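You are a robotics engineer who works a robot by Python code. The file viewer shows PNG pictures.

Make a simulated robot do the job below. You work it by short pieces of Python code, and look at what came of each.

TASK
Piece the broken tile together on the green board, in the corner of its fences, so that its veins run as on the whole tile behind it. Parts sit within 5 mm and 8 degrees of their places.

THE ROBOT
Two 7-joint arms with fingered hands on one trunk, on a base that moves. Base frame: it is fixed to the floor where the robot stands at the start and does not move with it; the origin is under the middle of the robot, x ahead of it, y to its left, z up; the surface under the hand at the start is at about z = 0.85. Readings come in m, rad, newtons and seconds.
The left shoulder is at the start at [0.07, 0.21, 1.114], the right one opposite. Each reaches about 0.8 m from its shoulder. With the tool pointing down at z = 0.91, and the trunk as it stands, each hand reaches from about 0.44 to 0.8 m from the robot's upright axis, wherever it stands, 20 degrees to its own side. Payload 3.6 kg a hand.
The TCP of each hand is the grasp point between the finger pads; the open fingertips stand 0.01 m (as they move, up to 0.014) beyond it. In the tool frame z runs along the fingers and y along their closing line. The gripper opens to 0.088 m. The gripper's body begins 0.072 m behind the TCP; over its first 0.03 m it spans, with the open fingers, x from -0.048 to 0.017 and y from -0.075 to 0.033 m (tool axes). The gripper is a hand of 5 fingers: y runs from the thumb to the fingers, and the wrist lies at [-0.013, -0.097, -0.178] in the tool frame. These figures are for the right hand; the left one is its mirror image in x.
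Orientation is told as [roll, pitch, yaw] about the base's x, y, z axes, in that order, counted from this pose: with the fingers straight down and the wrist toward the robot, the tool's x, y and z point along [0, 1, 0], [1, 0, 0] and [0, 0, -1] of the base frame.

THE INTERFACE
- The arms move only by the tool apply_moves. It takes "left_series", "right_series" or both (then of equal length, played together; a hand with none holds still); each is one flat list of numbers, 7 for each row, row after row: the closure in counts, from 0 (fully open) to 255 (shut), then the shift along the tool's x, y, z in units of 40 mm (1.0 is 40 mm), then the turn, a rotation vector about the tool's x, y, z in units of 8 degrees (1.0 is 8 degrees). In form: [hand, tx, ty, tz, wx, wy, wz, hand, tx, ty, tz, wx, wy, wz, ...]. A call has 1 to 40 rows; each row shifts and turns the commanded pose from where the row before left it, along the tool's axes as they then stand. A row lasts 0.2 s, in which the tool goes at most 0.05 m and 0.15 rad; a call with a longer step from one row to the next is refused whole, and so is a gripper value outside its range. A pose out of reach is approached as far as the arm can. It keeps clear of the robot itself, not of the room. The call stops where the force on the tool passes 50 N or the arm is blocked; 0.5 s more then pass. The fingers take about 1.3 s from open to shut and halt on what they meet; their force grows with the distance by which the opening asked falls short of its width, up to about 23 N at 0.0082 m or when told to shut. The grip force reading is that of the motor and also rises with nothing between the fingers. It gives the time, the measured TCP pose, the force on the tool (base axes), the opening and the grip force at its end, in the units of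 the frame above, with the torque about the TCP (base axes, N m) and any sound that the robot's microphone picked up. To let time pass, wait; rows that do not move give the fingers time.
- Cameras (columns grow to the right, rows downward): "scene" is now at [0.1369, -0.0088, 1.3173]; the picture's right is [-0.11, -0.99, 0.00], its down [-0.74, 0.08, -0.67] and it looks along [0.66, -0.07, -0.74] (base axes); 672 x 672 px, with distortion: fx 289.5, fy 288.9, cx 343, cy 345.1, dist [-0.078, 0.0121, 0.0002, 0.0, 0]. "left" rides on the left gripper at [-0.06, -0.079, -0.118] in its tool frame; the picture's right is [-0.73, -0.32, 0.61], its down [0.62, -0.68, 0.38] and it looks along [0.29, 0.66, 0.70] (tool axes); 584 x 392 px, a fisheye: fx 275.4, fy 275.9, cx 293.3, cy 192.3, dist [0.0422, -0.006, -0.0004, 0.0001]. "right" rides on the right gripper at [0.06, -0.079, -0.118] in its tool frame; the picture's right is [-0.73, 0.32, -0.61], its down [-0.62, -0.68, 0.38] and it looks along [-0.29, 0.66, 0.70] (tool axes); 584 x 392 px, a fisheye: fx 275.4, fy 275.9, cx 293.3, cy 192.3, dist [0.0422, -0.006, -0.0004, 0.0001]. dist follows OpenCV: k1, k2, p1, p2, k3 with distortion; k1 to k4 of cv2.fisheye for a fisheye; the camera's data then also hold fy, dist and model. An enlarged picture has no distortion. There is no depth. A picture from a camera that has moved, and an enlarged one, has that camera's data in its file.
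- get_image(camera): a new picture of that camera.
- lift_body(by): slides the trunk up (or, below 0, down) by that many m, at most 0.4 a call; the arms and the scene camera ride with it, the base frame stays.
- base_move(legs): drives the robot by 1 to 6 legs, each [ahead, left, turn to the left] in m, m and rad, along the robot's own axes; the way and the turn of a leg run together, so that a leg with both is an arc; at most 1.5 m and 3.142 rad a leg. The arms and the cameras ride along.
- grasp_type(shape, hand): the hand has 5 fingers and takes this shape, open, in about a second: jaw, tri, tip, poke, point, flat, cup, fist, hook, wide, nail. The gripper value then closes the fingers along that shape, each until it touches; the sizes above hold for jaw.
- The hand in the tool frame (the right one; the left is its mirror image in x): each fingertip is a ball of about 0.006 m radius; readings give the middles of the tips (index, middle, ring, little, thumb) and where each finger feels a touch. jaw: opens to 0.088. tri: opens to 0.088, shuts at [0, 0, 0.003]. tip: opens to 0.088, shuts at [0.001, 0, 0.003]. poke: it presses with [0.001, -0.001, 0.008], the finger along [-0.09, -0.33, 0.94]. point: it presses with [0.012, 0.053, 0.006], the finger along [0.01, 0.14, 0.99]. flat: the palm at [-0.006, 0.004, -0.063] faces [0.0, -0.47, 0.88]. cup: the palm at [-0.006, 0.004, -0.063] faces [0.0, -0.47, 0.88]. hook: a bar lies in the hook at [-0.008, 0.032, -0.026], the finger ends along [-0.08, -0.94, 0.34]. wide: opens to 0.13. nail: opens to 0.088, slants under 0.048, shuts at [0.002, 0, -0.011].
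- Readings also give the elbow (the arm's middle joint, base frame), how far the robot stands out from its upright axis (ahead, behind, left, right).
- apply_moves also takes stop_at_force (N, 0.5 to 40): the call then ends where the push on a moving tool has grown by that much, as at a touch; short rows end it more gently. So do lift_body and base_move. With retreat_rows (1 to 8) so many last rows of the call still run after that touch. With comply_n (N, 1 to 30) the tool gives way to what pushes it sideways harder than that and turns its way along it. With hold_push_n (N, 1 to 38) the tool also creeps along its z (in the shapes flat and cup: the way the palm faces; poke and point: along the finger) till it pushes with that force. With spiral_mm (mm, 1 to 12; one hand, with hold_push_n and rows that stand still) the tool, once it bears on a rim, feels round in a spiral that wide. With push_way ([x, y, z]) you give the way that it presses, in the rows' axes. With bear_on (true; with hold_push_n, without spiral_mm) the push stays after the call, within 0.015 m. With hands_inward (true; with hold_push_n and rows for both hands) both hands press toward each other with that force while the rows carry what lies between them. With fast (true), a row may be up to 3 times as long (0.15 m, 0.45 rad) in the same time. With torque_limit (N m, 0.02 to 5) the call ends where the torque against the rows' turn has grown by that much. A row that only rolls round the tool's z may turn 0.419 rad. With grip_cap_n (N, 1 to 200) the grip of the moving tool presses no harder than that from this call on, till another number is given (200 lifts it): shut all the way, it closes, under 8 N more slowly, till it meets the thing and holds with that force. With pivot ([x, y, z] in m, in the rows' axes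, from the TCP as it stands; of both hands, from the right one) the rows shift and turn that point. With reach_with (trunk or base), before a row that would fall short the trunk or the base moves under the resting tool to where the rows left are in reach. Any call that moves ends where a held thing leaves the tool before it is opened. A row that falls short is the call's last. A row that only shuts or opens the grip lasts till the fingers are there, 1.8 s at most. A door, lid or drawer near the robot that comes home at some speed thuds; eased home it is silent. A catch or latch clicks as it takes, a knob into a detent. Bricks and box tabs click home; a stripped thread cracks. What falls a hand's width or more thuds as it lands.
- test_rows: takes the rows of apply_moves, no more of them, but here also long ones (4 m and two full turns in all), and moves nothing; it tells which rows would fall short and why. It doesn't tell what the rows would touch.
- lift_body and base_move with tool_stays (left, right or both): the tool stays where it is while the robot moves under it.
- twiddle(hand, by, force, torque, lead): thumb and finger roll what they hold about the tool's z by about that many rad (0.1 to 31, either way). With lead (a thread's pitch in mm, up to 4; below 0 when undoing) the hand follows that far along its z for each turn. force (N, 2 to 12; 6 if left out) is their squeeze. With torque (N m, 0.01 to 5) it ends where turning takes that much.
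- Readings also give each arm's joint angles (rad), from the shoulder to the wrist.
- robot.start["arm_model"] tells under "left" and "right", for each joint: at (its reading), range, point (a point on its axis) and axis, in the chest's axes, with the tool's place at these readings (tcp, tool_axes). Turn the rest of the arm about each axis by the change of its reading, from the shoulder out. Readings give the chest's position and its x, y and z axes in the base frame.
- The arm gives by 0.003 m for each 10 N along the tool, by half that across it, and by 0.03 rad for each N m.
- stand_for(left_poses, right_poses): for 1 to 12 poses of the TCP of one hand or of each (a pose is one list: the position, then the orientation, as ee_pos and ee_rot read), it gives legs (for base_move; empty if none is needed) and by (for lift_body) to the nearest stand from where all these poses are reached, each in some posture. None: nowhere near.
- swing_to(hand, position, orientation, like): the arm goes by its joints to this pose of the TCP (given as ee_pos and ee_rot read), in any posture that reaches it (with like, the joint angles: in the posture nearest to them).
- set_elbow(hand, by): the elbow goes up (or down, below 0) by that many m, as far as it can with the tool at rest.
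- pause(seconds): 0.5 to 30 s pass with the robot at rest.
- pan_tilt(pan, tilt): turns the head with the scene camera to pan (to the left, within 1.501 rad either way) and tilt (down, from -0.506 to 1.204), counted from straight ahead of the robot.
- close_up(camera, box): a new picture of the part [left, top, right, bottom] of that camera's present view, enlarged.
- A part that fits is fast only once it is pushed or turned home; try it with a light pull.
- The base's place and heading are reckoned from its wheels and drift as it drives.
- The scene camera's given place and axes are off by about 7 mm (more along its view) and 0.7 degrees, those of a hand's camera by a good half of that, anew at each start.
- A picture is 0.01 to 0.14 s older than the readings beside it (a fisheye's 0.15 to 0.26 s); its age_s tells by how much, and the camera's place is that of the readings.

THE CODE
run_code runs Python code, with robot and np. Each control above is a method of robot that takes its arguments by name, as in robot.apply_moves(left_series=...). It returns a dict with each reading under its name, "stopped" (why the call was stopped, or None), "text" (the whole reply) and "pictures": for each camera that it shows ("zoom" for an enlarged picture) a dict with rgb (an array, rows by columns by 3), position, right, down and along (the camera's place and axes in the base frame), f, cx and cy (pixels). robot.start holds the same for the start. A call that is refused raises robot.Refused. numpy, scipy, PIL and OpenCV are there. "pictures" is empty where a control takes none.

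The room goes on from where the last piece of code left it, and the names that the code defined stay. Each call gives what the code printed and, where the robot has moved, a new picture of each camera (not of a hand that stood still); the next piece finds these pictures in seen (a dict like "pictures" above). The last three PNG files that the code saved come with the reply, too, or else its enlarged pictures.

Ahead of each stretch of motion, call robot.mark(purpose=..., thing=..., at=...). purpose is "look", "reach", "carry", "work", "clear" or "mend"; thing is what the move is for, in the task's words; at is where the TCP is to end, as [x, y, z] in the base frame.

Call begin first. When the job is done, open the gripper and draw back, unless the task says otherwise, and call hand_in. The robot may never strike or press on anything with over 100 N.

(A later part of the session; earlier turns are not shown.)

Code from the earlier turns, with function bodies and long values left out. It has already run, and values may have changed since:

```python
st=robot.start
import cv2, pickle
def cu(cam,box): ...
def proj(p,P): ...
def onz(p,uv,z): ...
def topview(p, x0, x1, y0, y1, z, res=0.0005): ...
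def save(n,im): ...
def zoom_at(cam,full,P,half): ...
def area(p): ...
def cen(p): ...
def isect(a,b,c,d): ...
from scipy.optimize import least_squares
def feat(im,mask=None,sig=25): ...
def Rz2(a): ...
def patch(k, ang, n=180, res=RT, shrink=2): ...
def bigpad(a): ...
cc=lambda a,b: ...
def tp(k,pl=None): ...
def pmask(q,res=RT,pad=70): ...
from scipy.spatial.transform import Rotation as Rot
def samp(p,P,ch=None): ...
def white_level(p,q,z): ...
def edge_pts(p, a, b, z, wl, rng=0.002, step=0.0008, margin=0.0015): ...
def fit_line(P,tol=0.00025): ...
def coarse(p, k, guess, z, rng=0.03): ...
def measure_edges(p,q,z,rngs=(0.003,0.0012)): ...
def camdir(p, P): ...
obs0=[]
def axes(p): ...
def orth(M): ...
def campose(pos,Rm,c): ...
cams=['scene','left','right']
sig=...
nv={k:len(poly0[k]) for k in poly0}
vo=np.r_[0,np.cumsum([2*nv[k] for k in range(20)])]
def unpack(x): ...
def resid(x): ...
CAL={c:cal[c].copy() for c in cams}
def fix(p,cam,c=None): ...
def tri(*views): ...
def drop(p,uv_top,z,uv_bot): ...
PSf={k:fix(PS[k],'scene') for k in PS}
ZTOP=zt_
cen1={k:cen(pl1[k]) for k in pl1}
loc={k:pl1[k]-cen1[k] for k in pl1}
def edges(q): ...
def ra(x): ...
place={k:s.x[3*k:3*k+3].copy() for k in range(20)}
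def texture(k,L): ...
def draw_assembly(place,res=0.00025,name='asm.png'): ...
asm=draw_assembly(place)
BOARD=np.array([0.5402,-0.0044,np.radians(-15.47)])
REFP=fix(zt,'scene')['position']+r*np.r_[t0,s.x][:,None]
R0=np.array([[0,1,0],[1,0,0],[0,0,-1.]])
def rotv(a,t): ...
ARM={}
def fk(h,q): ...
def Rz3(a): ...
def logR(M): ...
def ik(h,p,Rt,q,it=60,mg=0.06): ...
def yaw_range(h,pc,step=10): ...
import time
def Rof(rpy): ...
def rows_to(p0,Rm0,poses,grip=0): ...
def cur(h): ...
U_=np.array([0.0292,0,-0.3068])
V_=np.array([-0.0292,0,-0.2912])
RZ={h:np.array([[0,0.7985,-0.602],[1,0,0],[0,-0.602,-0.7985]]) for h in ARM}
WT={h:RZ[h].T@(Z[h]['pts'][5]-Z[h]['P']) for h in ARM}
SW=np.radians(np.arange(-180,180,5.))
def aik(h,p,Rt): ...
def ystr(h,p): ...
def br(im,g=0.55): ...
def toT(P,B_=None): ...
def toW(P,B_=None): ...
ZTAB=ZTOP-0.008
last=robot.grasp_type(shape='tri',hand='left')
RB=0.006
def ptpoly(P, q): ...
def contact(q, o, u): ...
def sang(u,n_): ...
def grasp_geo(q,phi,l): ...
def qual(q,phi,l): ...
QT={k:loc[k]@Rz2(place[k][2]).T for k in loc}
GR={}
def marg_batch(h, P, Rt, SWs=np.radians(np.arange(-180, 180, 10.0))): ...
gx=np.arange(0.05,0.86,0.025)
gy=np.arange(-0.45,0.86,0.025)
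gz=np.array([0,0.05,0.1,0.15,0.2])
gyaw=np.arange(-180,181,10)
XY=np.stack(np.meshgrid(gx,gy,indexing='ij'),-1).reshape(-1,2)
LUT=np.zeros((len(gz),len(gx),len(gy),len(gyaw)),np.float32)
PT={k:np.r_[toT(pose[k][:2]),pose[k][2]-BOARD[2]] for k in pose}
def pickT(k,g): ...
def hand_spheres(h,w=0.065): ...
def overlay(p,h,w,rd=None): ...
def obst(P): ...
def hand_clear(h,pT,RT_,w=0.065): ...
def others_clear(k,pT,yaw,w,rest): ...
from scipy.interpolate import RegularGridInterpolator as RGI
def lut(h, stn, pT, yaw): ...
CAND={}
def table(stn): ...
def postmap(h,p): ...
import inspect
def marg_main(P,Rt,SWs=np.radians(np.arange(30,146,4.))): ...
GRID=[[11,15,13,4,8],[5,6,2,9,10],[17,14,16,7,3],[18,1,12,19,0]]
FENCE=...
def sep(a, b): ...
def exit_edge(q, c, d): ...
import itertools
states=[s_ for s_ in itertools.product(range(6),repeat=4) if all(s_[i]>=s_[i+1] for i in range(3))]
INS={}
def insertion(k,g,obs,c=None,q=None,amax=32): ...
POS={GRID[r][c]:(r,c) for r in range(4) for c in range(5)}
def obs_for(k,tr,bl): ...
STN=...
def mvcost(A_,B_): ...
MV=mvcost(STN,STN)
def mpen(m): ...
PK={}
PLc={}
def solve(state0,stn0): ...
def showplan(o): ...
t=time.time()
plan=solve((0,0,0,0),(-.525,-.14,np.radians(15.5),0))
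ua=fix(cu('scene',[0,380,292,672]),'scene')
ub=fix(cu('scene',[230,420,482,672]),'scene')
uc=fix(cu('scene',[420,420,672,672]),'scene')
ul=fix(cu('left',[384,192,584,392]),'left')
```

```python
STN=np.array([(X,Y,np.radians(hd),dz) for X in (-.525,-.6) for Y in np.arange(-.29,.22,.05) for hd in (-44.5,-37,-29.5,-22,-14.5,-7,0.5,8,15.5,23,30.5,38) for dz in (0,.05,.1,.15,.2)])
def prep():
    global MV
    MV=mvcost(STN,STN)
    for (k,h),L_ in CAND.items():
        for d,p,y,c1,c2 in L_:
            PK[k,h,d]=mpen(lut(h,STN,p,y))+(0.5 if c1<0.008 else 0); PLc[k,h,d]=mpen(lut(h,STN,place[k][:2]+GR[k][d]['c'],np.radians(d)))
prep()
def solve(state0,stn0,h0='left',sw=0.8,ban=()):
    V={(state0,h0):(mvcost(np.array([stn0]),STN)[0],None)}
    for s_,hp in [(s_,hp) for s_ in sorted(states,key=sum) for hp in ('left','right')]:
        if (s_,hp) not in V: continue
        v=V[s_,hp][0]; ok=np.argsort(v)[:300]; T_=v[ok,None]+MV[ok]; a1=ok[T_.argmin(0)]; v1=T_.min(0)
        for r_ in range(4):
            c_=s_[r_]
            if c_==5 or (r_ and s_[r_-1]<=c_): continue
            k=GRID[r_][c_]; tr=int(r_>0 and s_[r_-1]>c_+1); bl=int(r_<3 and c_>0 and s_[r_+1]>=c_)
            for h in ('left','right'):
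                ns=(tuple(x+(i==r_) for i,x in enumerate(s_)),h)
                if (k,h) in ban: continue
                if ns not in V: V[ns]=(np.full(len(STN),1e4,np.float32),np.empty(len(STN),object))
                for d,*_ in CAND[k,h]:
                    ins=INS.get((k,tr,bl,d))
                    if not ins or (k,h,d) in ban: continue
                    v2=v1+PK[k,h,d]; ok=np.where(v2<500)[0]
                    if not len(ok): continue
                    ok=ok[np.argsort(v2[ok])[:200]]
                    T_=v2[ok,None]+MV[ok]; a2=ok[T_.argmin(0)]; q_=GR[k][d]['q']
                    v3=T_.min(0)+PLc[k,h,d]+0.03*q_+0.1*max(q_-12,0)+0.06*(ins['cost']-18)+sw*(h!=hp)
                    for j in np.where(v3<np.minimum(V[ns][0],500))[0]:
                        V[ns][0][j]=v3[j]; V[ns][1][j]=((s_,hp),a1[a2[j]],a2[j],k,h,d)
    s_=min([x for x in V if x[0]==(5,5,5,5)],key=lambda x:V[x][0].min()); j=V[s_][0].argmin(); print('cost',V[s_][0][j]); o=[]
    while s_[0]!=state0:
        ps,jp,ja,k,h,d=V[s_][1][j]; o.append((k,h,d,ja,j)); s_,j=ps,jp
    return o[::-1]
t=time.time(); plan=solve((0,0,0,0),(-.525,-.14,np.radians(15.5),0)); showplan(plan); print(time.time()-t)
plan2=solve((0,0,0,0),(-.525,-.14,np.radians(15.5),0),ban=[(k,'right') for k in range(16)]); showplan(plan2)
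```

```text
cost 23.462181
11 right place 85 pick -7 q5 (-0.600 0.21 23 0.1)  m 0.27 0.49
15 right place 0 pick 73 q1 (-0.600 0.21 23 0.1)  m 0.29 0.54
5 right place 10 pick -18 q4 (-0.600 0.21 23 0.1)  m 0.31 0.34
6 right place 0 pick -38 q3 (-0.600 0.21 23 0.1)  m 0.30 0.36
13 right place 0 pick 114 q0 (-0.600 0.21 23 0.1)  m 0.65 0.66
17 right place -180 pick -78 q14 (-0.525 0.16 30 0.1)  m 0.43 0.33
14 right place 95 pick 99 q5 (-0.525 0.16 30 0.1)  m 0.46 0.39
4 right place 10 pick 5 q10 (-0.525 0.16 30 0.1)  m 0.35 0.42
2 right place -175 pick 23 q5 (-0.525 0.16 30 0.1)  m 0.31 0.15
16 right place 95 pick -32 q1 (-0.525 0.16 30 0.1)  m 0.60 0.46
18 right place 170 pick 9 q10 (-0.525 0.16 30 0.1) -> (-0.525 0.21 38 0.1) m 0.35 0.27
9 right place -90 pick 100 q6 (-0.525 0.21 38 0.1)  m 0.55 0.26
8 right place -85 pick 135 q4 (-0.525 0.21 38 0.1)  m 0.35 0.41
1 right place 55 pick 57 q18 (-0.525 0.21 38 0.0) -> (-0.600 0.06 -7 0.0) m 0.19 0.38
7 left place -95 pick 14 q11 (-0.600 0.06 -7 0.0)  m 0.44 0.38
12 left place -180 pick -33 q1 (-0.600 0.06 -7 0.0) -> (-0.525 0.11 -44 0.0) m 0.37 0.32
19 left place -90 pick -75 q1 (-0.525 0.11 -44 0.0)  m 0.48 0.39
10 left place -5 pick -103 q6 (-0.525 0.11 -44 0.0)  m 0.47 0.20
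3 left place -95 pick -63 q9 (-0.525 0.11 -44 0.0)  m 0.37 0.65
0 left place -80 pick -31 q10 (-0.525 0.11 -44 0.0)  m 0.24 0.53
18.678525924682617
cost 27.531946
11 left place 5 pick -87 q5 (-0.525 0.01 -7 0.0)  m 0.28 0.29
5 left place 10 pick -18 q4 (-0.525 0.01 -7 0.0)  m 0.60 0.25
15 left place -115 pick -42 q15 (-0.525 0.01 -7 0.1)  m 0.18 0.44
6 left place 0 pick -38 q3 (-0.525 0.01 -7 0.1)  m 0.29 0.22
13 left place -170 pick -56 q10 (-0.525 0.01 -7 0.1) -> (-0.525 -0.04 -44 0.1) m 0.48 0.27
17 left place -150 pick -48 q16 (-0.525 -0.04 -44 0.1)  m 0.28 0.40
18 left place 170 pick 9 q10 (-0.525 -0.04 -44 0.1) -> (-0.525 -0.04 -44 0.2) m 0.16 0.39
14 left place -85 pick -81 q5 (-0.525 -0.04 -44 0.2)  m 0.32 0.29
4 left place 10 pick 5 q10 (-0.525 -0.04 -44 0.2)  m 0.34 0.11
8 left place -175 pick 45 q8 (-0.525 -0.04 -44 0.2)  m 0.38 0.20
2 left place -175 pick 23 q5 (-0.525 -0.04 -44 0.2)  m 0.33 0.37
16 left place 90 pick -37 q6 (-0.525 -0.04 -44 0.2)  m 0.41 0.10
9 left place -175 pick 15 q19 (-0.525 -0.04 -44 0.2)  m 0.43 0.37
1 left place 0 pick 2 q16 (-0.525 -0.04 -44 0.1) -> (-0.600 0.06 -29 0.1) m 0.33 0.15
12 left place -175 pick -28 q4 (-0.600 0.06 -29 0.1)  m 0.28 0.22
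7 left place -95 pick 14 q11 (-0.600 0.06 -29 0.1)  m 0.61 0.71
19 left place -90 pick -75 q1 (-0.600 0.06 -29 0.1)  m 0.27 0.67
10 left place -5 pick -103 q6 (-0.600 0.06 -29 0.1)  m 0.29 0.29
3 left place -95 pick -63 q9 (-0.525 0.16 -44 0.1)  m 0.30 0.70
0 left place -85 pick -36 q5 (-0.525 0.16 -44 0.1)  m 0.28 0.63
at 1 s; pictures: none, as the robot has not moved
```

```python
def mpen(m): return np.where(m<0.09,1e3,np.clip(0.22-m,0,1)*3).astype(np.float32)
STN=np.array([(X,Y,np.radians(hd),dz) for X in (-.525,-.56,-.6) for Y in np.arange(-.14,.20,.04) for hd in (-52,-44.5,-37,-29.5,-22,-14.5,-7,0.5,8,15.5) for dz in (0,.05,.1,.15,.2)])
prep()
plan2=solve((0,0,0,0),(-.525,-.14,np.radians(15.5),0),ban=[(k,'right') for k in range(20)]); showplan(plan2)
plan3=solve((0,0,0,0),(-.525,-.14,np.radians(15.5),0),sw=0.3,ban=[(k,'right') for k in range(16)]); showplan(plan3)
```

```text
cost 20.474312
11 left place -175 pick 94 q5 (-0.525 -0.14 15 0.2) -> (-0.525 -0.14 -22 0.2) m 0.26 0.16
15 left place -175 pick -102 q4 (-0.525 -0.14 -22 0.2)  m 0.33 0.18
13 left place -175 pick -61 q5 (-0.525 -0.14 -22 0.2) -> (-0.525 -0.14 -44 0.2) m 0.27 0.27
5 left place 10 pick -18 q4 (-0.525 -0.14 -44 0.2)  m 0.40 0.14
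6 left place 0 pick -38 q3 (-0.525 -0.14 -44 0.2)  m 0.45 0.13
17 left place -85 pick 17 q5 (-0.525 -0.14 -44 0.2)  m 0.26 0.24
14 left place -85 pick -81 q5 (-0.525 -0.14 -44 0.2)  m 0.21 0.29
18 left place 175 pick 14 q9 (-0.525 -0.14 -44 0.2)  m 0.16 0.36
4 left place 15 pick 10 q14 (-0.525 -0.14 -44 0.1)  m 0.33 0.10
2 left place -175 pick 23 q5 (-0.525 -0.14 -44 0.1)  m 0.44 0.33
16 left place 90 pick -37 q6 (-0.525 -0.14 -44 0.1)  m 0.54 0.09
9 left place -95 pick 95 q5 (-0.525 -0.14 -44 0.1)  m 0.17 0.26
8 left place -90 pick 130 q9 (-0.525 -0.14 -44 0.1)  m 0.10 0.46
10 left place -180 pick 83 q3 (-0.525 -0.14 -44 0.1)  m 0.18 0.25
1 left place 60 pick 62 q20 (-0.525 0.02 -37 0.1)  m 0.19 0.10
12 left place -180 pick -33 q1 (-0.525 0.02 -37 0.1)  m 0.12 0.42
7 left place -95 pick 14 q11 (-0.525 0.02 -37 0.1)  m 0.45 0.46
19 left place -90 pick -75 q1 (-0.525 0.02 -37 0.1)  m 0.54 0.32
3 left place -95 pick -63 q9 (-0.525 0.02 -37 0.1)  m 0.20 0.53
0 left place 0 pick 49 q1 (-0.525 0.02 -37 0.1)  m 0.26 0.18
cost 20.352392
11 left place 5 pick -87 q5 (-0.525 -0.02 8 0.0)  m 0.20 0.37
15 left place -5 pick 68 q8 (-0.525 -0.02 8 0.0)  m 0.09 0.35
5 left place 10 pick -18 q4 (-0.525 -0.02 8 0.0)  m 0.36 0.31
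6 left place 0 pick -38 q3 (-0.525 -0.02 8 0.0)  m 0.18 0.28
17 right place -180 pick -78 q14 (-0.525 -0.02 8 0.0) -> (-0.525 -0.02 8 0.1) m 0.18 0.24
18 right place 175 pick 14 q9 (-0.525 -0.02 8 0.1)  m 0.60 0.33
14 left place -85 pick -81 q5 (-0.525 -0.02 8 0.1)  m 0.69 0.65
1 left place 60 pick 62 q20 (-0.525 0.02 -37 0.1)  m 0.19 0.10
13 left place -175 pick -61 q5 (-0.525 0.02 -37 0.1)  m 0.27 0.16
4 left place 10 pick 5 q10 (-0.525 0.02 -37 0.1)  m 0.64 0.15
2 left place -175 pick 23 q5 (-0.525 0.02 -37 0.1)  m 0.49 0.26
16 left place 100 pick -27 q6 (-0.525 0.02 -37 0.1) -> (-0.525 0.02 -37 0.2) m 0.26 0.09
8 left place 0 pick -141 q3 (-0.525 0.02 -37 0.2)  m 0.24 0.24
9 left place -175 pick 15 q19 (-0.525 0.02 -37 0.2)  m 0.27 0.25
12 left place -180 pick -33 q1 (-0.525 0.02 -37 0.2)  m 0.25 0.46
7 left place -95 pick 14 q11 (-0.525 0.02 -37 0.2)  m 0.59 0.67
19 left place -90 pick -75 q1 (-0.525 0.02 -37 0.2)  m 0.48 0.54
10 left place -5 pick -103 q6 (-0.525 0.02 -37 0.2)  m 0.50 0.21
3 left place -95 pick -63 q9 (-0.525 0.02 -37 0.1)  m 0.20 0.53
0 left place 0 pick 49 q1 (-0.525 0.02 -37 0.1)  m 0.26 0.18
at 1 s; pictures: none, as the robot has not moved
```

```python
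import re
ZPICK=ZTAB+0.0095; ZBRD=ZTAB+0.0062; ZPLACE=ZBRD+0.0095
def Rtool(yaw,tilt=0): return Rz3(yaw)@R0@rotv((1.,0,0),tilt)
def unw(h,yaw,pc):
    az=np.arctan2(pc[1]-(0.21 if h=='left' else -0.21),pc[0]-0.067)+(-0.2 if h=='left' else 0.2)
    return az+(yaw-az+np.pi)%(2*np.pi)-np.pi
def chest_of(stn,pT,yaw):
    return np.r_[Rz2(-stn[2])@(pT[:2]-stn[:2]),pT[2]-1.1147-stn[3]],yaw-stn[2]
def emu_test(h,seq,verbose=False):
    # seq: list of (stn,pT,yawT,tilt)
    p0,Rm0=cur(h); Cp=np.array(last['chest position']); hd=last['robot x, y, heading'][2]
    pc0=Rz3(-hd)@(p0-Cp); y0=unw(h,np.arctan2(Rm0[1,1],Rm0[0,1])-hd,pc0); poses=[]; idx=[]; tot=0
    for i,(stn,pT,yaw,tilt) in enumerate(seq):
        pc,y=chest_of(stn,pT,yaw); y=unw(h,y,pc); n_=int(max(1,np.ceil(abs(y-y0)/1.2),np.ceil(np.linalg.norm(pc-pc0)/0.3)))
        for j in range(1,n_+1):
            f=j/n_; poses.append((Cp+Rz3(hd)@(pc0+(pc-pc0)*f),Rtool(hd+y0+(y-y0)*f,tilt*f))); idx.append(i)
        pc0,y0=pc,y
    try: r=robot.test_rows(**{h+'_series':rows_to(p0,Rm0,poses)})
    except robot.Refused as e: return False,str(e)[:100]
    key=h+' hand would fall short'
    if key not in r: return True,''
    m=re.match(r'row ([\d, ]+) \((.*?rad)',r[key])
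    return False,(sorted({idx[int(x)-1] for x in m.group(1).split(',')}),m.group(2)) if m else r[key][:200]
def cycle(k,h,d,sa,sb,ins=None):
    g=GR[k][d]; p,y=pickT(k,g); ins=ins or [v for (kk,a,b,dd),v in INS.items() if kk==k and dd==d and v][0]
    q=place[k][:2]+g['c']; s_=q+ins['d']*ins['l']; tl=np.radians(11)*(1 if ins['fing'] else -1); ph=g['phi']
    return [(sa,np.r_[p,ZPICK+.06],y,0),(sa,np.r_[p,ZPICK],y,0),(sa,np.r_[p,ZPICK+.05],y,0),(sb,np.r_[s_,ZPLACE+.04],ph,0),(sb,np.r_[s_,ZPLACE],ph,0),(sb,np.r_[s_,ZPLACE+.006],ph,tl),(sb,np.r_[q,ZPLACE+.006],ph,tl),(sb,np.r_[q,ZPLACE+.05],ph,0)]
print(Rtool(0,np.radians(11))@[0,0.03,0])
for pl_ in (plan2,plan3):
    for k,h,d,ja,j in pl_:
        if h=='left': print(k,h,d,emu_test(h,cycle(k,h,d,STN[ja],STN[j])))
    print()
```

```text
[ 0.02944882  0.         -0.00572427]
11 left -175 (False, ([0, 1, 2, 3, 4, 5, 6, 7], 'row 2: joint 1, 2 at its end (1 is at the shoulder); short by 0.097 m and 0.332 rad'))
15 left -175 (True, '')
13 left -175 (True, '')
5 left 10 (True, '')
6 left 0 (True, '')
17 left -85 (False, ([0, 1, 2, 3], 'row 2: joint 1, 2 at its end (1 is at the shoulder); short by 0.142 m and 0.349 rad'))
14 left -85 (True, '')
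18 left 175 (False, ([0, 1, 2, 3, 4, 5, 6, 7], 'row 2: joint 1, 2 at its end (1 is at the shoulder); short by 0.169 m and 0.384 rad'))
4 left 15 (True, '')
2 left -175 (False, ([7], 'row 11: joint 3, 6 at its end (1 is at the shoulder); short by 0.006 m and 0.017 rad'))
16 left 90 (False, ([3, 4, 5, 6, 7], 'row 5: joint 2, 7 at its end (1 is at the shoulder); short by 0.09 m and 0.698 rad'))
9 left -95 (True, '')
8 left -90 (True, '')
10 left -180 (True, '')
1 left 60 (False, ([0, 1, 2, 3, 4, 5, 6, 7], 'row 2: joint 1 at its end (1 is at the shoulder); short by 0.01 m and 0.035 rad'))
12 left -180 (False, ([0], 'row 2: joint 2 at its end (1 is at the shoulder); short by 0.152 m and 0.017 rad'))
7 left -95 (True, '')
19 left -90 (False, ([0, 1, 2, 3, 4, 5, 6, 7], 'row 2: joint 1, 2 at its end (1 is at the shoulder); short by 0.192 m and 0.244 rad'))
3 left -95 (False, ([0, 1, 2, 3, 4, 5, 6, 7], 'row 2: joint 1, 5 at its end (1 is at the shoulder); short by 0.012 m and 0.017 rad'))
0 left 0 (False, ([3, 4, 5, 6, 7], 'row 7: joint 2, 6 at its end (1 is at the shoulder); short by 0.22 m and 0.244 rad'))

11 left 5 (False, ([1, 3, 4, 5, 6, 7], 'row 3: joint 1, 5 at its end (1 is at the shoulder); short by 0.008 m and 0.0 rad'))
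15 left -5 (False, ([0, 1, 2, 3, 4, 5, 6, 7], 'row 1: joint 2, 6 at its end (1 is at the shoulder); short by 0.075 m and 0.279 rad'))
5 left 10 (False, ([0, 1, 2, 3, 4, 5, 6, 7], 'row 2: joint 1, 2 at its end (1 is at the shoulder); short by 0.078 m and 0.087 rad'))
6 left 0 (False, ([0, 1, 2, 3, 4, 5, 6, 7], 'row 2: joint 1, 2 at its end (1 is at the shoulder); short by 0.134 m and 0.262 rad'))
14 left -85 (False, ([0, 1, 2, 3, 4, 5, 6, 7], 'row 2: joint 1, 2 at its end (1 is at the shoulder); short by 0.046 m and 0.157 rad'))
1 left 60 (False, ([0, 1, 2, 3, 4, 5, 6, 7], 'row 2: joint 1 at its end (1 is at the shoulder); short by 0.01 m and 0.035 rad'))
13 left -175 (True, '')
4 left 10 (True, '')
2 left -175 (False, ([1, 3, 4, 5, 6, 7], 'row 3: joint 1 at its end (1 is at the shoulder); short by 0.011 m and 0.0 rad'))
16 left 100 (False, ([0, 1, 2, 3, 4, 5, 6, 7], 'row 2: joint 1, 2 at its end (1 is at the shoulder); short by 0.14 m and 0.052 rad'))
8 left 0 (True, '')
9 left -175 (False, ([1, 3, 4, 5, 6, 7], 'row 3: joint 1 at its end (1 is at the shoulder); short by 0.05 m and 0.0 rad'))
12 left -180 (True, '')
7 left -95 (True, '')
19 left -90 (False, ([0, 1, 2, 3, 4, 5, 6, 7], 'row 2: joint 1, 2 at its end (1 is at the shoulder); short by 0.245 m and 0.279 rad'))
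10 left -5 (False, ([0, 1, 2, 3, 4, 5, 6, 7], 'row 2: joint 1, 5 at its end (1 is at the shoulder); short by 0.05 m and 0.14 rad'))
3 left -95 (False, ([0, 1, 2, 3, 4, 5, 6, 7], 'row 2: joint 1, 5 at its end (1 is at the shoulder); short by 0.012 m and 0.017 rad'))
0 left 0 (False, ([3, 4, 5, 6, 7], 'row 7: joint 2, 6 at its end (1 is at the shoulder); short by 0.22 m and 0.244 rad'))
at 1 s; pictures: scene
```

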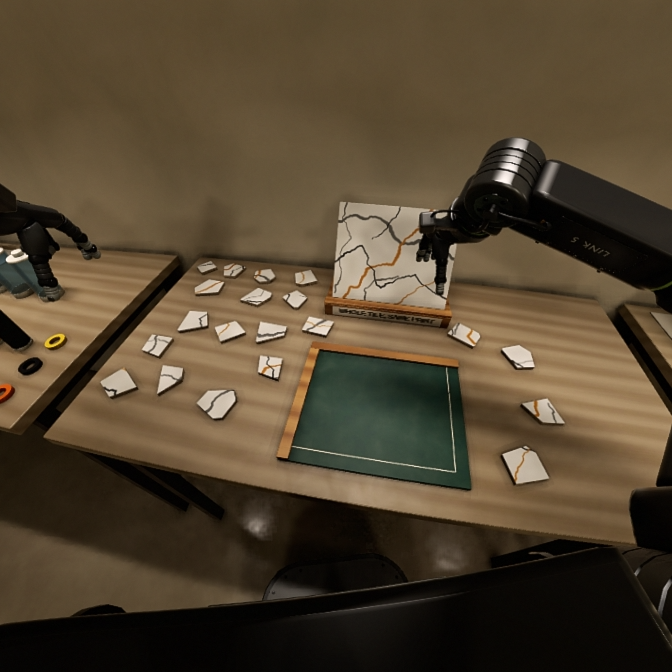

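```python
def marg_main(P,Rt,SWs=np.radians(np.arange(30,150,3.))):
    h='left'; S=np.array([0.0673,0.2102,0.0003]); W=P+Rt@WT[h]; d=W-S; D=np.linalg.norm(d,axis=1)
    lu,lv=np.linalg.norm(U_),np.linalg.norm(V_); c=(D*D-lu*lu-lv*lv)/(2*lu*lv); ok=np.abs(c)<1
    q4=np.arccos(np.clip(c,-1,1))+np.arctan2(U_[0],-U_[2])+np.arctan2(-V_[0],-V_[2])
    Re=np.zeros((len(P),3,3)); Re[:,0,0]=Re[:,2,2]=np.cos(q4); Re[:,1,1]=1; Re[:,0,2]=-np.sin(q4); Re[:,2,0]=np.sin(q4)
    w=U_+Re@V_; w/=np.linalg.norm(w,axis=1,keepdims=True); ey=np.tile([0,1.,0],(len(P),1)); B0=np.stack([w,ey,np.cross(w,ey)],2)
    n_=d/D[:,None]; e1=np.cross([0,0,1.],n_); e1/=np.linalg.norm(e1,axis=1,keepdims=True)+1e-9; e2=np.cross(n_,e1)
    Y=np.cos(SWs)[None,:,None]*e1[:,None]+np.sin(SWs)[None,:,None]*e2[:,None]; N=np.broadcast_to(n_[:,None],Y.shape)
    Rs=np.stack([N,Y,np.cross(N,Y)],3)@B0.transpose(0,2,1)[:,None]
    Rw=Re.transpose(0,2,1)[:,None]@Rs.transpose(0,1,3,2)@(Rt@RZ[h].T)
    lim=ARM[h]['lim']; M=lambda x,i:np.minimum(x-lim[i,0],lim[i,1]-x)
    b=np.arcsin(np.clip(-Rs[...,1,2],-1,1)); a=np.arctan2(Rs[...,0,2],Rs[...,2,2]); c=np.arctan2(Rs[...,1,0],Rs[...,1,1])
    be=np.arccos(np.clip(Rw[...,2,2],-1,1)); al=np.arctan2(Rw[...,1,2],Rw[...,0,2]); ga=np.arctan2(Rw[...,2,1],-Rw[...,2,0])
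    mg=np.minimum.reduce([M(-a,0),M(b,1),M(c,2),M(al,4),M(ga,6),M(be,5)]); mg=np.minimum(mg,np.minimum(M(q4,3),(q4-0.35)*.6)[:,None])
    E=S+Rs@U_
    for f_ in (0,0.5,1):
        Pp=E+(W[:,None]-E)*f_; dx=np.maximum(np.abs(Pp[...,0]+0.02)-0.16,0); dy=np.maximum(np.abs(Pp[...,1])-0.14,0)
        mg=np.minimum(mg,(np.hypot(dx,dy)-0.08)*10)
    return np.where(ok,mg.max(1),-0.5)
for iz,dz in enumerate(gz):
    for iy,y in enumerate(gyaw):
        LUT[iz,:,:,iy]=np.minimum(*[marg_main(np.c_[XY,np.full(len(XY),z-1.1147-dz)],Rz3(np.radians(y))@R0) for z in (0.868,0.91)]).reshape(len(gx),len(gy))
LI=RGI((gz,gx,gy,gyaw),LUT,bounds_error=False,fill_value=-1)
def mpen(m): return np.where(m<0.10,1e3,np.clip(0.25-m,0,1)*4).astype(np.float32)
STN=np.array([(X,Y,np.radians(hd),dz) for X in (-.525,-.57,-.62) for Y in np.arange(-.14,.20,.04) for hd in (-52,-44.5,-37,-29.5,-22,-14.5,-7,0.5,8,15.5,30) for dz in (0,.05,.1,.15,.2)])
prep()
plan2=solve((0,0,0,0),(-.525,-.14,np.radians(15.5),0),ban=[(k,'right') for k in range(20)]); showplan(plan2)
plan3=solve((0,0,0,0),(-.525,-.14,np.radians(15.5),0),sw=0.8); showplan(plan3)
```

```text
cost 25.133936
11 left place 5 pick -87 q5 (-0.525 -0.06 0 0.1)  m 0.23 0.31
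15 left place -115 pick -42 q15 (-0.525 -0.06 0 0.1)  m 0.17 0.47
5 left place 10 pick -18 q4 (-0.525 -0.06 0 0.1)  m 0.36 0.21
6 left place 0 pick -38 q3 (-0.525 -0.06 0 0.1)  m 0.24 0.26
13 left place -170 pick -56 q10 (-0.525 -0.06 0 0.1) -> (-0.525 -0.02 -44 0.1) m 0.59 0.21
17 left place -150 pick -48 q16 (-0.525 -0.02 -44 0.1)  m 0.30 0.30
18 left place 170 pick 9 q10 (-0.525 -0.02 -44 0.1) -> (-0.525 -0.02 -44 0.2) m 0.13 0.39
14 left place -85 pick -81 q5 (-0.525 -0.02 -44 0.2)  m 0.33 0.27
4 left place 10 pick 5 q10 (-0.525 -0.02 -44 0.2)  m 0.40 0.12
2 left place -175 pick 23 q5 (-0.525 -0.02 -44 0.2)  m 0.35 0.37
16 left place 90 pick -37 q6 (-0.525 -0.02 -44 0.2)  m 0.35 0.11
8 left place 0 pick -141 q3 (-0.525 -0.02 -44 0.2)  m 0.15 0.20
9 left place -175 pick 15 q19 (-0.525 -0.02 -44 0.2)  m 0.26 0.36
1 left place 55 pick 57 q18 (-0.525 -0.02 -44 0.1) -> (-0.620 0.02 -14 0.1) m 0.25 0.12
7 left place -95 pick 14 q11 (-0.620 0.02 -14 0.1)  m 0.59 0.54
12 left place -180 pick -33 q1 (-0.620 0.02 -14 0.1) -> (-0.525 0.02 -37 0.1) m 0.40 0.41
19 left place -90 pick -75 q1 (-0.525 0.02 -37 0.1)  m 0.54 0.30
10 left place -5 pick -103 q6 (-0.525 0.02 -37 0.1)  m 0.56 0.20
3 left place -95 pick -63 q9 (-0.525 0.02 -37 0.0)  m 0.27 0.49
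0 left place 0 pick 49 q1 (-0.525 0.02 -37 0.0)  m 0.29 0.22
cost 24.715052
11 right place 85 pick -7 q5 (-0.525 0.14 15 0.0)  m 0.21 0.45
15 right place 0 pick 73 q1 (-0.525 0.14 15 0.1)  m 0.27 0.34
5 right place 10 pick -18 q4 (-0.525 0.14 15 0.1)  m 0.27 0.19
6 right place 0 pick -38 q3 (-0.525 0.14 15 0.1)  m 0.30 0.18
13 right place 0 pick 114 q0 (-0.525 0.14 15 0.1)  m 0.72 0.41
17 right place -180 pick -78 q14 (-0.525 0.14 15 0.1)  m 0.34 0.17
18 right place 170 pick 9 q10 (-0.525 0.14 15 0.1)  m 0.43 0.25
14 left place -85 pick -81 q5 (-0.525 0.14 15 0.1) -> (-0.525 0.14 -37 0.1) m 0.38 0.53
4 left place 10 pick 5 q10 (-0.525 0.14 -37 0.1)  m 0.66 0.21
8 left place -5 pick -146 q4 (-0.525 0.14 -37 0.1)  m 0.25 0.26
1 left place 0 pick 2 q16 (-0.525 0.14 -37 0.1)  m 0.39 0.11
2 left place -175 pick 23 q5 (-0.525 0.14 -37 0.1) -> (-0.525 -0.02 -37 0.1) m 0.41 0.30
16 left place 90 pick -37 q6 (-0.525 -0.02 -37 0.1) -> (-0.525 -0.02 -37 0.2) m 0.34 0.10
12 left place -180 pick -33 q1 (-0.525 -0.02 -37 0.2)  m 0.23 0.46
9 left place -175 pick 15 q19 (-0.525 -0.02 -37 0.2)  m 0.33 0.31
7 left place -95 pick 14 q11 (-0.525 -0.02 -37 0.2)  m 0.44 0.55
19 left place -90 pick -75 q1 (-0.525 -0.02 -37 0.2)  m 0.59 0.41
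10 left place -5 pick -103 q6 (-0.525 -0.02 -37 0.2) -> (-0.525 -0.02 -37 0.0) m 0.51 0.20
3 left place -95 pick -63 q9 (-0.525 -0.02 -37 0.0)  m 0.23 0.37
0 left place 0 pick 49 q1 (-0.525 -0.02 -37 0.0)  m 0.20 0.22
at 1 s; pictures: none, as the robot has not moved
```

```python
PLAN=[(k,d) for k,h,d,ja,j in plan2]
def stn_now():
    x,y,hd=last['robot x, y, heading']; return np.r_[toT(np.array([x,y])),hd-BOARD[2],last['chest position'][2]-1.1147]
def leg_to(stn):
    s_=stn_now(); d=Rz2(-s_[2])@(np.array(stn[:2])-s_[:2]); return [float(d[0]),float(d[1]),float(stn[2]-s_[2])]
def brief(r,h='left'):
    print('t',r['time_s'],'stop',r['stopped'],'pos',r[h+'_ee_pos'],'rot',r[h+'_ee_rot'],'F',r[h+'_ft_force'],'gap',r[h+'_finger_gap'],'grip',r[h+'_gripper_force'])
    ex={k:v for k,v in r.items() if k not in st and k not in ('pictures',)}
    if ex: print(ex)
print(stn_now()); stA=np.array([-.525,-.06,0.,0.1]); print(leg_to(stA))
g=GR[11][5]; p,y=pickT(11,g)
robot.mark(purpose='reach',thing='corner piece of the broken tile',at=[*toW(p),ZPICK])
last=robot.lift_body(by=0.1); brief(last)
last=robot.base_move(legs=[leg_to(stA)]); print(last['text']); print(stn_now())
```

```text
[-0.52342688 -0.13697832  0.26900244  0.        ]
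[0.018941974889787095, 0.07462800094324608, -0.2690024352835228]
t 2.8 stop None pos [0.4928, 0.3259, 1.2186] rot [0.001, 0.001, 0.0] F [0.9, -0.7, -0.2] gap 0.0865 grip 0.0
time_s: 4.5
left_ee_pos: [0.5905, 0.2591, 1.2174]
left_ee_rot: [-0.001, 0.002, -0.261]
left_ft_force: [0.1, 0.6, -0.2]
left_ft_torque: [0.01, 0.03, -0.01]
left_finger_gap: 0.0865
left_gripper_force: 0.0
left_shape: tri
left_fingertips: [[-0.0072, 0.0489, 0.0013], [0.0067, 0.0498, 0.0029], [0.0208, -0.0059, -0.0458], [0.0308, -0.0072, -0.0515], [0.0001, -0.0495, 0.0015]]
left_joint angles: [-0.202, 2.122, 0.473, 1.909, 1.792, -1.044, 0.628]
left_elbow: [0.2751, 0.4882, 1.377]
right_ee_pos: [0.4943, -0.2653, 1.1512]
right_ee_rot: [-0.004, 0.003, -0.262]
right_ft_force: [-0.2, -0.1, -0.9]
right_ft_torque: [0.0, 0.01, 0.02]
right_finger_gap: 0.0876
right_gripper_force: 0.0
right_shape: jaw
right_fingertips: [[0.0048, 0.0491, 0.0027], [-0.0092, 0.0504, 0.0028], [-0.023, 0.0505, 0.0002], [-0.0358, 0.0474, -0.0156], [0.0002, -0.05, 0.0008]]
right_joint angles: [1.827, 0.956, -1.506, 1.939, -1.874, 1.415, -2.142]
right_elbow: [0.1677, -0.4236, 1.2656]
trunk travel left (down, up): [-0.749, 0.191]
robot x, y, heading: [0.0284, 0.0732, -0.263]
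stands out: [0.602, 0.267, 0.544, 0.509]
chest position: [0.0307, 0.0709, 1.2118]
chest axes: [[0.9657, -0.2596, -0.0028], [0.2596, 0.9657, -0.0009], [0.0029, 0.0001, 1.0]]
head pan, tilt: [-0.11, 0.838]
[-0.51395615 -0.06172578  0.00700244  0.0971    ]
at 5 s; pictures: scene, right, left
```

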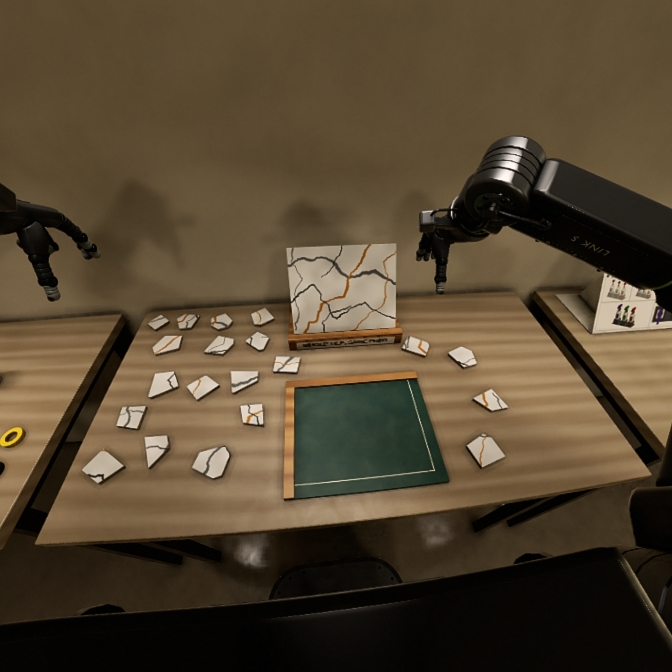

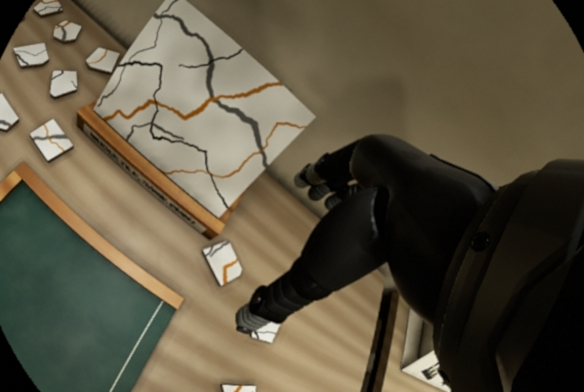

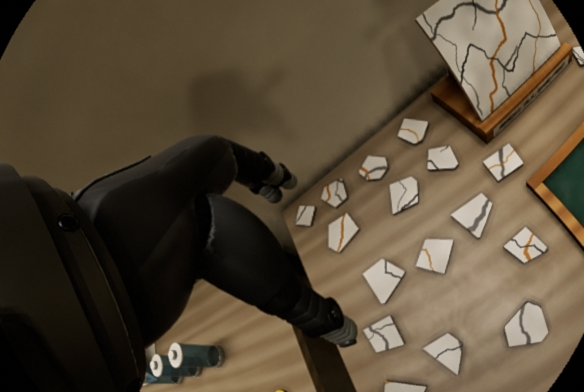

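```python
FULL={}
def snap(cam):
    FULL[cam]=robot.get_image(camera=cam)['pictures'][cam]; return FULL[cam]
def picT(p,cam,B_=None,c=None):
    # calibrated picture with its pose in the board (T) frame
    B_=BOARD if B_ is None else B_; q=fix(p,cam,c); q['position']=toT(q['position'],B_)
    for a in ('right','down','along'): q[a]=Rz3(-B_[2])@q[a]
    return q
def polyT(k,ps): return loc[k]@Rz2(ps[2]).T+ps[:2]
def zoom_poly(cam,P3,margin=0.012):
    f=picT(FULL[cam],cam); c=P3.mean(0); Q=c+(P3-c)*(1+margin/np.linalg.norm(P3-c,axis=1,keepdims=True))
    if ((Q-f['position'])@f['along']).min()<0.02: return None
    uv=proj(f,Q); h,w=f['rgb'].shape[:2]; uc=proj(f,P3)
    if uc[:,0].min()<-5 or uc[:,1].min()<-5 or uc[:,0].max()>w+5 or uc[:,1].max()>h+5: return None
    m=(uv.min(0)+uv.max(0))/2; hf=min(max(np.ptp(uv,axis=0).max()/2+3,48 if cam!='scene' else 52),h/2-1)
    l=np.clip(m[0]-hf,0,w-2*hf); t=np.clip(m[1]-hf,0,h-2*hf)
    return cu(cam,[l,t,l+2*hf,t+2*hf])
def template(k,ang,n=170,res=0.0005):
    g=(n/2-(np.arange(n)+.5))*res; X,Y=np.meshgrid(g,g,indexing='ij')
    im=texture(k,np.stack([X,Y],-1)@Rz2(ang)); q=loc[k]@Rz2(ang).T
    m=np.zeros((n,n),np.uint8); cv2.fillPoly(m,[np.int32(np.stack([n/2-q[:,1]/res-.5,n/2-q[:,0]/res-.5],1)*16)],1,shift=4)
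    return im,m
def coarse2(p,k,g,z,rng,angs=(0,),ring=9):
    res=0.0005; n=170; Hh=n*res/2+rng; tv,e=topview(p,g[0]-Hh,g[0]+Hh,g[1]-Hh,g[1]+Hh,z,res); tv=tv[...,2].astype(np.float32); best=(-2,g)
    for a in angs:
        im,m=template(k,g[2]+np.radians(a)); b=im[...,2].astype(np.float32); b=np.where(m>0,b,0.3*np.percentile(b[m>0],70)).astype(np.float32)
        m2=cv2.dilate(m,np.ones((ring,ring),np.uint8)) if ring>0 else cv2.erode(m,np.ones((3,3),np.uint8))
        r=cv2.matchTemplate(tv,b,cv2.TM_CCOEFF_NORMED,mask=m2.astype(np.float32))
        r=np.nan_to_num(r,nan=-1,posinf=-1,neginf=-1); i,j=np.unravel_index(r.argmax(),r.shape)
        if r.max()>best[0]: best=(r.max(),g+np.array([rng-i*res,rng-j*res,np.radians(a)]))
    return best[1],best[0]
def fit_from_edges(k,g,E,w0=1e-3):
    def f(x):
        q=polyT(k,x); r=[]
        for e,(ends,n_) in E.items():
            a,b=q[e],q[(e+1)%nv[k]]; t=(b-a)/np.linalg.norm(b-a); r+=list((ends[:,:2]-a)@[t[1],-t[0]]*min(1,np.sqrt(n_/25)))
        return np.r_[r,(x-g)*[1,1,.03]*0.03]/0.0003
    s=least_squares(f,g,loss='soft_l1',x_scale=[.001,.001,.03]); return s.x,np.abs(s.fun[:-3]).max()*.3 if len(E) else 9
def locate(cam,k,g,z,rng=0.006,angs=(0,),p=None,ring=9,skip=()):
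    p=zoom_poly(cam,np.c_[polyT(k,g),np.full(nv[k],z)],rng+0.004) if p is None else p
    if p is None: return None
    q=picT(p,cam); g1,sc=coarse2(q,k,g,z,rng,angs,ring) if rng>0 else (g,1)
    E={e:v for e,v in measure_edges(q,polyT(k,g1),z,(0.002,0.001)).items() if e not in skip}; x,res=fit_from_edges(k,g1,E)
    return dict(k=k,pose=x,sc=sc,res=res,E=E,p=p,q=q,z=z,cam=cam,dirs={e:camdir(q,v[0]) for e,v in E.items()})
VIEWS=[]   # for the bundle adjustment: (cam,station,pos,axes,[(k,e,dirs)])
for c in cams:
    p=st['pictures'][c]; VIEWS.append((c,0,p['position'],axes(p),[(k,e,d) for cc_,k,e,d,n_ in obs0 if cc_==c]))
BOARDS=[BOARD.copy()]; ONTABLE=set(range(20))
def survey(cam,ks=None,rng=0.008,add=True,minsc=0.8,maxd=0.8):
    f=snap(cam); o={}; ob=[]
    for k in (sorted(ONTABLE) if ks is None else ks):
        if np.linalg.norm(np.r_[PT[k][:2],ZTOP]-picT(f,cam)['position'])>maxd: continue
        r=locate(cam,k,PT[k],ZTOP,rng)
        if r and r['sc']>minsc and len(r['E'])>=3 and r['res']<0.8: o[k]=r; ob+=[(k,e,d) for e,d in r['dirs'].items()]
    if add and ob: VIEWS.append((cam,len(BOARDS)-1,f['position'],axes(f),ob))
    print(cam,' '.join('%d:(%.1f %.1f)'%(k,*((r['pose']-PT[k])[:2]*1000)) for k,r in o.items()))
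    return o
BOARDS.append(BOARD.copy())
o1=survey('scene',rng=0.012,maxd=2); o2=survey('left',rng=0.012); o3=survey('right',rng=0.012)
zt2=cu('scene',[283,232,403,352])
q=picT(zt2,'scene'); RP=toT(REFP,BOARDS[0]); u=(np.arange(1040)+.5)/1040; v=(np.arange(832)+.5)/832
P=RP[0]+u[None,:,None]*(RP[1]-RP[0])+v[:,None,None]*(RP[3]-RP[0]); uv=proj(q,P).astype(np.float32)
ref2=cv2.remap(q['rgb'],uv[...,0],uv[...,1],cv2.INTER_CUBIC)
save('cmp.png',cv2.resize(np.hstack([ref2,cv2.resize(asm[40:-40,40:-40],(1040,832))]),None,fx=.7,fy=.7,interpolation=cv2.INTER_AREA))
```

```text
scene 0:(4.4 2.8) 1:(4.2 2.2) 2:(4.3 1.7) 3:(4.4 1.0) 4:(3.6 2.2) 5:(3.8 1.5) 6:(4.0 1.0) 7:(3.1 1.9) 8:(3.0 1.5) 9:(3.1 1.0) 10:(3.1 0.3) 11:(2.4 2.1) 12:(2.0 2.3) 13:(2.3 1.7) 14:(2.6 0.8) 15:(2.1 1.2) 16:(3.8 -1.3) 17:(3.6 -2.0) 18:(2.7 -2.1) 19:(2.2 -1.8)
left 0:(4.0 1.7) 1:(4.4 1.5) 2:(4.6 1.0) 3:(4.8 0.4) 4:(3.8 1.5) 5:(4.1 0.7) 6:(4.4 0.2) 7:(3.2 1.0) 8:(3.3 0.6) 9:(3.5 0.3) 10:(3.9 -0.3) 11:(2.6 1.0) 13:(2.6 0.7) 14:(3.1 0.1) 15:(2.8 0.3)
right 1:(2.7 3.5) 2:(3.0 3.5) 3:(3.0 3.0) 5:(2.7 3.4) 6:(2.9 3.1) 10:(2.5 2.9) 16:(3.2 1.2)
at 5 s; pictures: cmp.png
```

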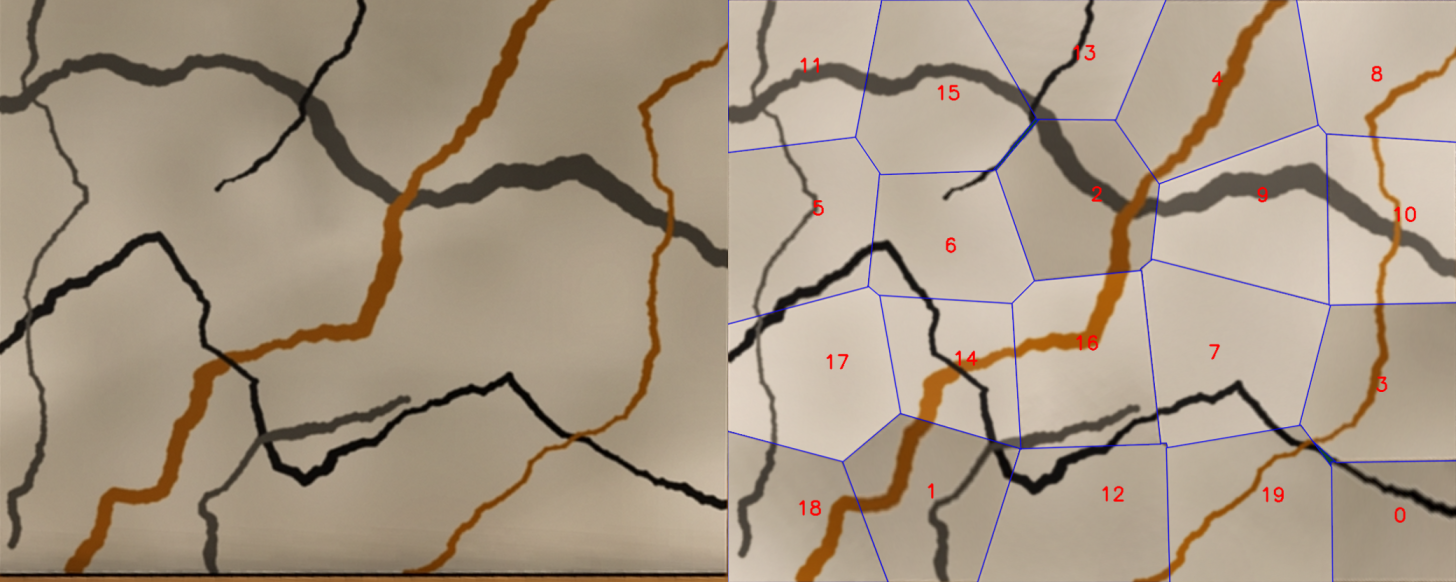

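```python
from scipy.sparse import lil_matrix
VT={k:polyT(k,PT[k]) for k in range(20)}; VT0={k:v.copy() for k,v in VT.items()}
ZPRIOR=(0.862,0.01)
def bundle(verbose=True):
    global ZTOP,BOARD
    nb=len(BOARDS); nvw=len(VIEWS); o_b=19; o_v=o_b+3*nb; o_p=o_v+6*nvw
    x0=np.r_[np.concatenate([CAL[c] for c in cams]),ZTOP,np.concatenate(BOARDS),np.zeros(6*nvw),np.concatenate([VT[k].ravel() for k in range(20)])]
    D=[];IA=[];IB=[]
    for c,b,pos,ax,ob in VIEWS:
        D.append(np.concatenate([d for k,e,d in ob])); IA.append(np.repeat([vo[k]//2+e for k,e,d in ob],2)); IB.append(np.repeat([vo[k]//2+(e+1)%nv[k] for k,e,d in ob],2))
    V0=np.concatenate([VT0[k] for k in range(20)]); grp=np.repeat(np.arange(20),[nv[k] for k in range(20)]); cnt_=np.bincount(grp)
    B0=BOARDS[0].copy()
    def f(x):
        V=x[o_p:].reshape(-1,2); r=[]
        for i,(c,b,pos,ax,ob) in enumerate(VIEWS):
            ci=cams.index(c); o,Rm=campose(pos,ax,x[6*ci:6*ci+6]+x[o_v+6*i:o_v+6*i+6]); d=D[i]@Rm.T; t=(x[18]-o[2])/d[:,2]
            P=toT((o+d*t[:,None])[:,:2],x[o_b+3*b:o_b+3*b+3]); a=V[IA[i]]; e=V[IB[i]]-a; e/=np.linalg.norm(e,axis=1,keepdims=True)
            r.append(((P-a)[:,0]*e[:,1]-(P-a)[:,1]*e[:,0])/(0.0001+0.0003*t))
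        r.append(x[:18]/np.concatenate([sig[c] for c in cams])); r.append([(x[18]-ZPRIOR[0])/ZPRIOR[1]])
        r.append((x[o_b:o_b+3]-B0)/1e-5); r.append((x[o_v:o_p].reshape(-1,6)/np.r_[[.0004]*3,[.0012]*3]).ravel())
        d=V-V0; m=np.stack([np.bincount(grp,d[:,j])/cnt_ for j in (0,1)],1); r.append(((d-m[grp])/0.003).ravel())
        return np.concatenate(r)
    x=x0.copy()
    for it in range(4):
        r=f(x); J=np.empty((len(r),len(x)))
        for j in range(len(x)):
            y=x.copy(); y[j]+=1e-6; J[:,j]=(f(y)-r)/1e-6
        w=np.ones(len(r)); n_=sum(len(d) for d in D)
        if it: w[:n_]=1/np.sqrt(1+r[:n_]**2)
        Hs=(J*w[:,None]).T@J+np.eye(len(x))*1e2; x=x-np.linalg.solve(Hs,J.T@(w*r))
    sd=np.sqrt(np.diag(np.linalg.inv(Hs))); r=f(x)
    for i,c in enumerate(cams): CAL[c]=x[6*i:6*i+6].copy()
    ZTOP=x[18]
    for b in range(nb): BOARDS[b]=x[o_b+3*b:o_b+3*b+3].copy()
    BOARD=BOARDS[-1].copy()
    for k in range(20):
        VT[k]=x[o_p+vo[k]:o_p+vo[k+1]].reshape(-1,2).copy()
        if k in ONTABLE:
            a=loc[k]; b=VT[k]; a0=a-a.mean(0); b0=b-b.mean(0); th=np.arctan2((a0[:,0]*b0[:,1]-a0[:,1]*b0[:,0]).sum(),(a0*b0).sum())
            PT[k]=np.r_[b.mean(0)-Rz2(th)@a.mean(0),th]
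    if verbose:
        print('ztop %.4f +-%.4f rms %.2f area %.5f'%(ZTOP,sd[18],np.sqrt(np.mean(r[:n_]**2)),sum(area(v) for v in VT.values())))
        for i,c in enumerate(cams[:2]): print(c,np.round(CAL[c][:3]*1000,1),np.round(np.degrees(CAL[c][3:]),2),np.round(sd[6*i:6*i+3]*1000,1))
        print('board',np.round(BOARD,4),'view dev mm/mrad',np.round(np.abs(x[o_v:o_p].reshape(-1,6)).max(0)*1000,1))
ZTEX=ZTOP
def texture(k,L):
    P=np.concatenate([L+cen1[k],np.full(L.shape[:-1]+(1,),ZTEX)],-1); uv=proj(PSf[k],P).astype(np.float32)
    return cv2.remap(PSf[k]['rgb'],uv[...,0],uv[...,1],cv2.INTER_LINEAR)
bundle()
def chest():
    return np.array(last['chest position']),orth(np.array(last['chest axes']).T)
def postures(h,pW,RW):
    Cp,Cr=chest(); q,mg,E=aik(h,Cr.T@(pW-Cp),Cr.T@RW); return q[0],mg[0],E
def rpy(RW): return Rot.from_matrix(RW@R0.T).as_euler('xyz')
g=GR[11][5]; p,y=pickT(11,g); pW=np.r_[toW(p),0.925]; RW=Rtool(y+BOARD[2])
q,mg,E=postures('left',pW,RW)
for i in np.where(mg>0)[0]: print(int(np.degrees(SW[i])),np.round(q[i],2),round(mg[i],2))
qg=q[mg.argmax()]; q0=np.array(last['left_joint angles']); Cp,Cr=chest()
for f_ in np.linspace(0,1,9):
    P,Rm,pts,_=fk('left',q0+(qg-q0)*f_); print(np.round(toT(Cp+Cr@P),3),np.round(toT(Cp+Cr@pts[3]),3),np.round(toT(Cp+Cr@pts[5]),3))
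```

```text
ztop 0.8586 +-0.0026 rms 0.35 area 0.05631
scene [-1.9 -3.7 -7.3] [ 0.36  0.3  -0.53] [2.2 2.  2.6]
left [ 1.4 -1.6  4.3] [ 0.39  0.14 -0.08] [2.1 2.1 2.5]
board [ 0.5416 -0.0032 -0.2687] view dev mm/mrad [0.5 0.4 0.7 1.2 0.5 0.9]
-155 [ 1.91  0.39  2.56  1.17 -2.17 -1.39 -2.67] 0.01
95 [ 1.22  1.2  -1.42  1.17  2.18 -1.38 -1.68] 0.03
100 [ 1.35  1.2  -1.62  1.17  2.26 -1.34 -1.71] 0.07
105 [ 1.48  1.19 -1.81  1.17  2.34 -1.3  -1.75] 0.11
110 [ 1.59  1.18 -2.    1.17  2.43 -1.27 -1.79] 0.14
115 [ 1.7   1.16 -2.17  1.17  2.51 -1.24 -1.83] 0.17
119 [ 1.79  1.13 -2.32  1.17  2.6  -1.21 -1.87] 0.2
125 [ 1.86  1.09 -2.46  1.17  2.69 -1.19 -1.92] 0.11
[-0.027  0.264  1.219] [-0.388  0.401  1.375] [-0.124  0.276  1.397]
[-0.055  0.353  1.188] [-0.425  0.424  1.343] [-0.138  0.372  1.371]
[-0.083  0.406  1.135] [-0.446  0.441  1.301] [-0.154  0.447  1.32 ]
[-0.099  0.421  1.071] [-0.447  0.451  1.257] [-0.158  0.492  1.252]
[-0.102  0.409  1.011] [-0.431  0.454  1.219] [-0.145  0.506  1.183]
[-0.093  0.382  0.963] [-0.401  0.451  1.194] [-0.12   0.498  1.127]
[-0.079  0.357  0.931] [-0.364  0.442  1.186] [-0.089  0.479  1.092]
[-0.061  0.348  0.917] [-0.327  0.43   1.196] [-0.059  0.464  1.083]
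[-0.04   0.366  0.926] [-0.296  0.415  1.225] [-0.034  0.463  1.104]
at 5 s; pictures: none, as the robot has not moved
```

```python
ZTAB=ZTOP-0.008
pW=np.r_[toW(p),0.92]
robot.mark(purpose='reach',thing='corner piece of the broken tile',at=[*toW(p),ZTAB+0.01])
last=robot.swing_to(hand='left',position=pW.tolist(),orientation=rpy(RW).tolist(),like=[1.7,1.16,-2.17,1.17,2.51,-1.24,-1.83]); brief(last); print(last['left_joint angles'],pW,rpy(RW))
o=survey('left',rng=0.01,maxd=0.55)
bundle()
```

```text
t 8.0 stop None pos [0.601, 0.3579, 0.9185] rot [0.003, -0.001, -1.775] F [0.0, -0.9, 0.4] gap 0.0865 grip 0.0
[1.6, 1.18, -2.026, 1.18, 2.442, -1.248, -1.799] [0.59975747 0.35964582 0.92      ] [ 0.          0.         -1.77256321]
left 12:(-4.3 6.0) 13:(-5.3 7.9) 14:(-7.1 11.1) 15:(-4.9 10.1)
ztop 0.8548 +-0.0023 rms 0.36 area 0.05741
scene [ -2.4  -1.7 -10.6] [ 0.37  0.24 -0.57] [1.3 1.7 2. ]
left [-1.5  1.2  4.2] [ 0.31  0.09 -0.14] [1.4 1.  1.6]
board [ 0.5418 -0.0028 -0.2691] view dev mm/mrad [0.5 0.4 0.7 1.6 0.7 1.5]
at 8 s; pictures: scene, left, 258_zoom.png, 259_zoom.png, 260_zoom.png
```

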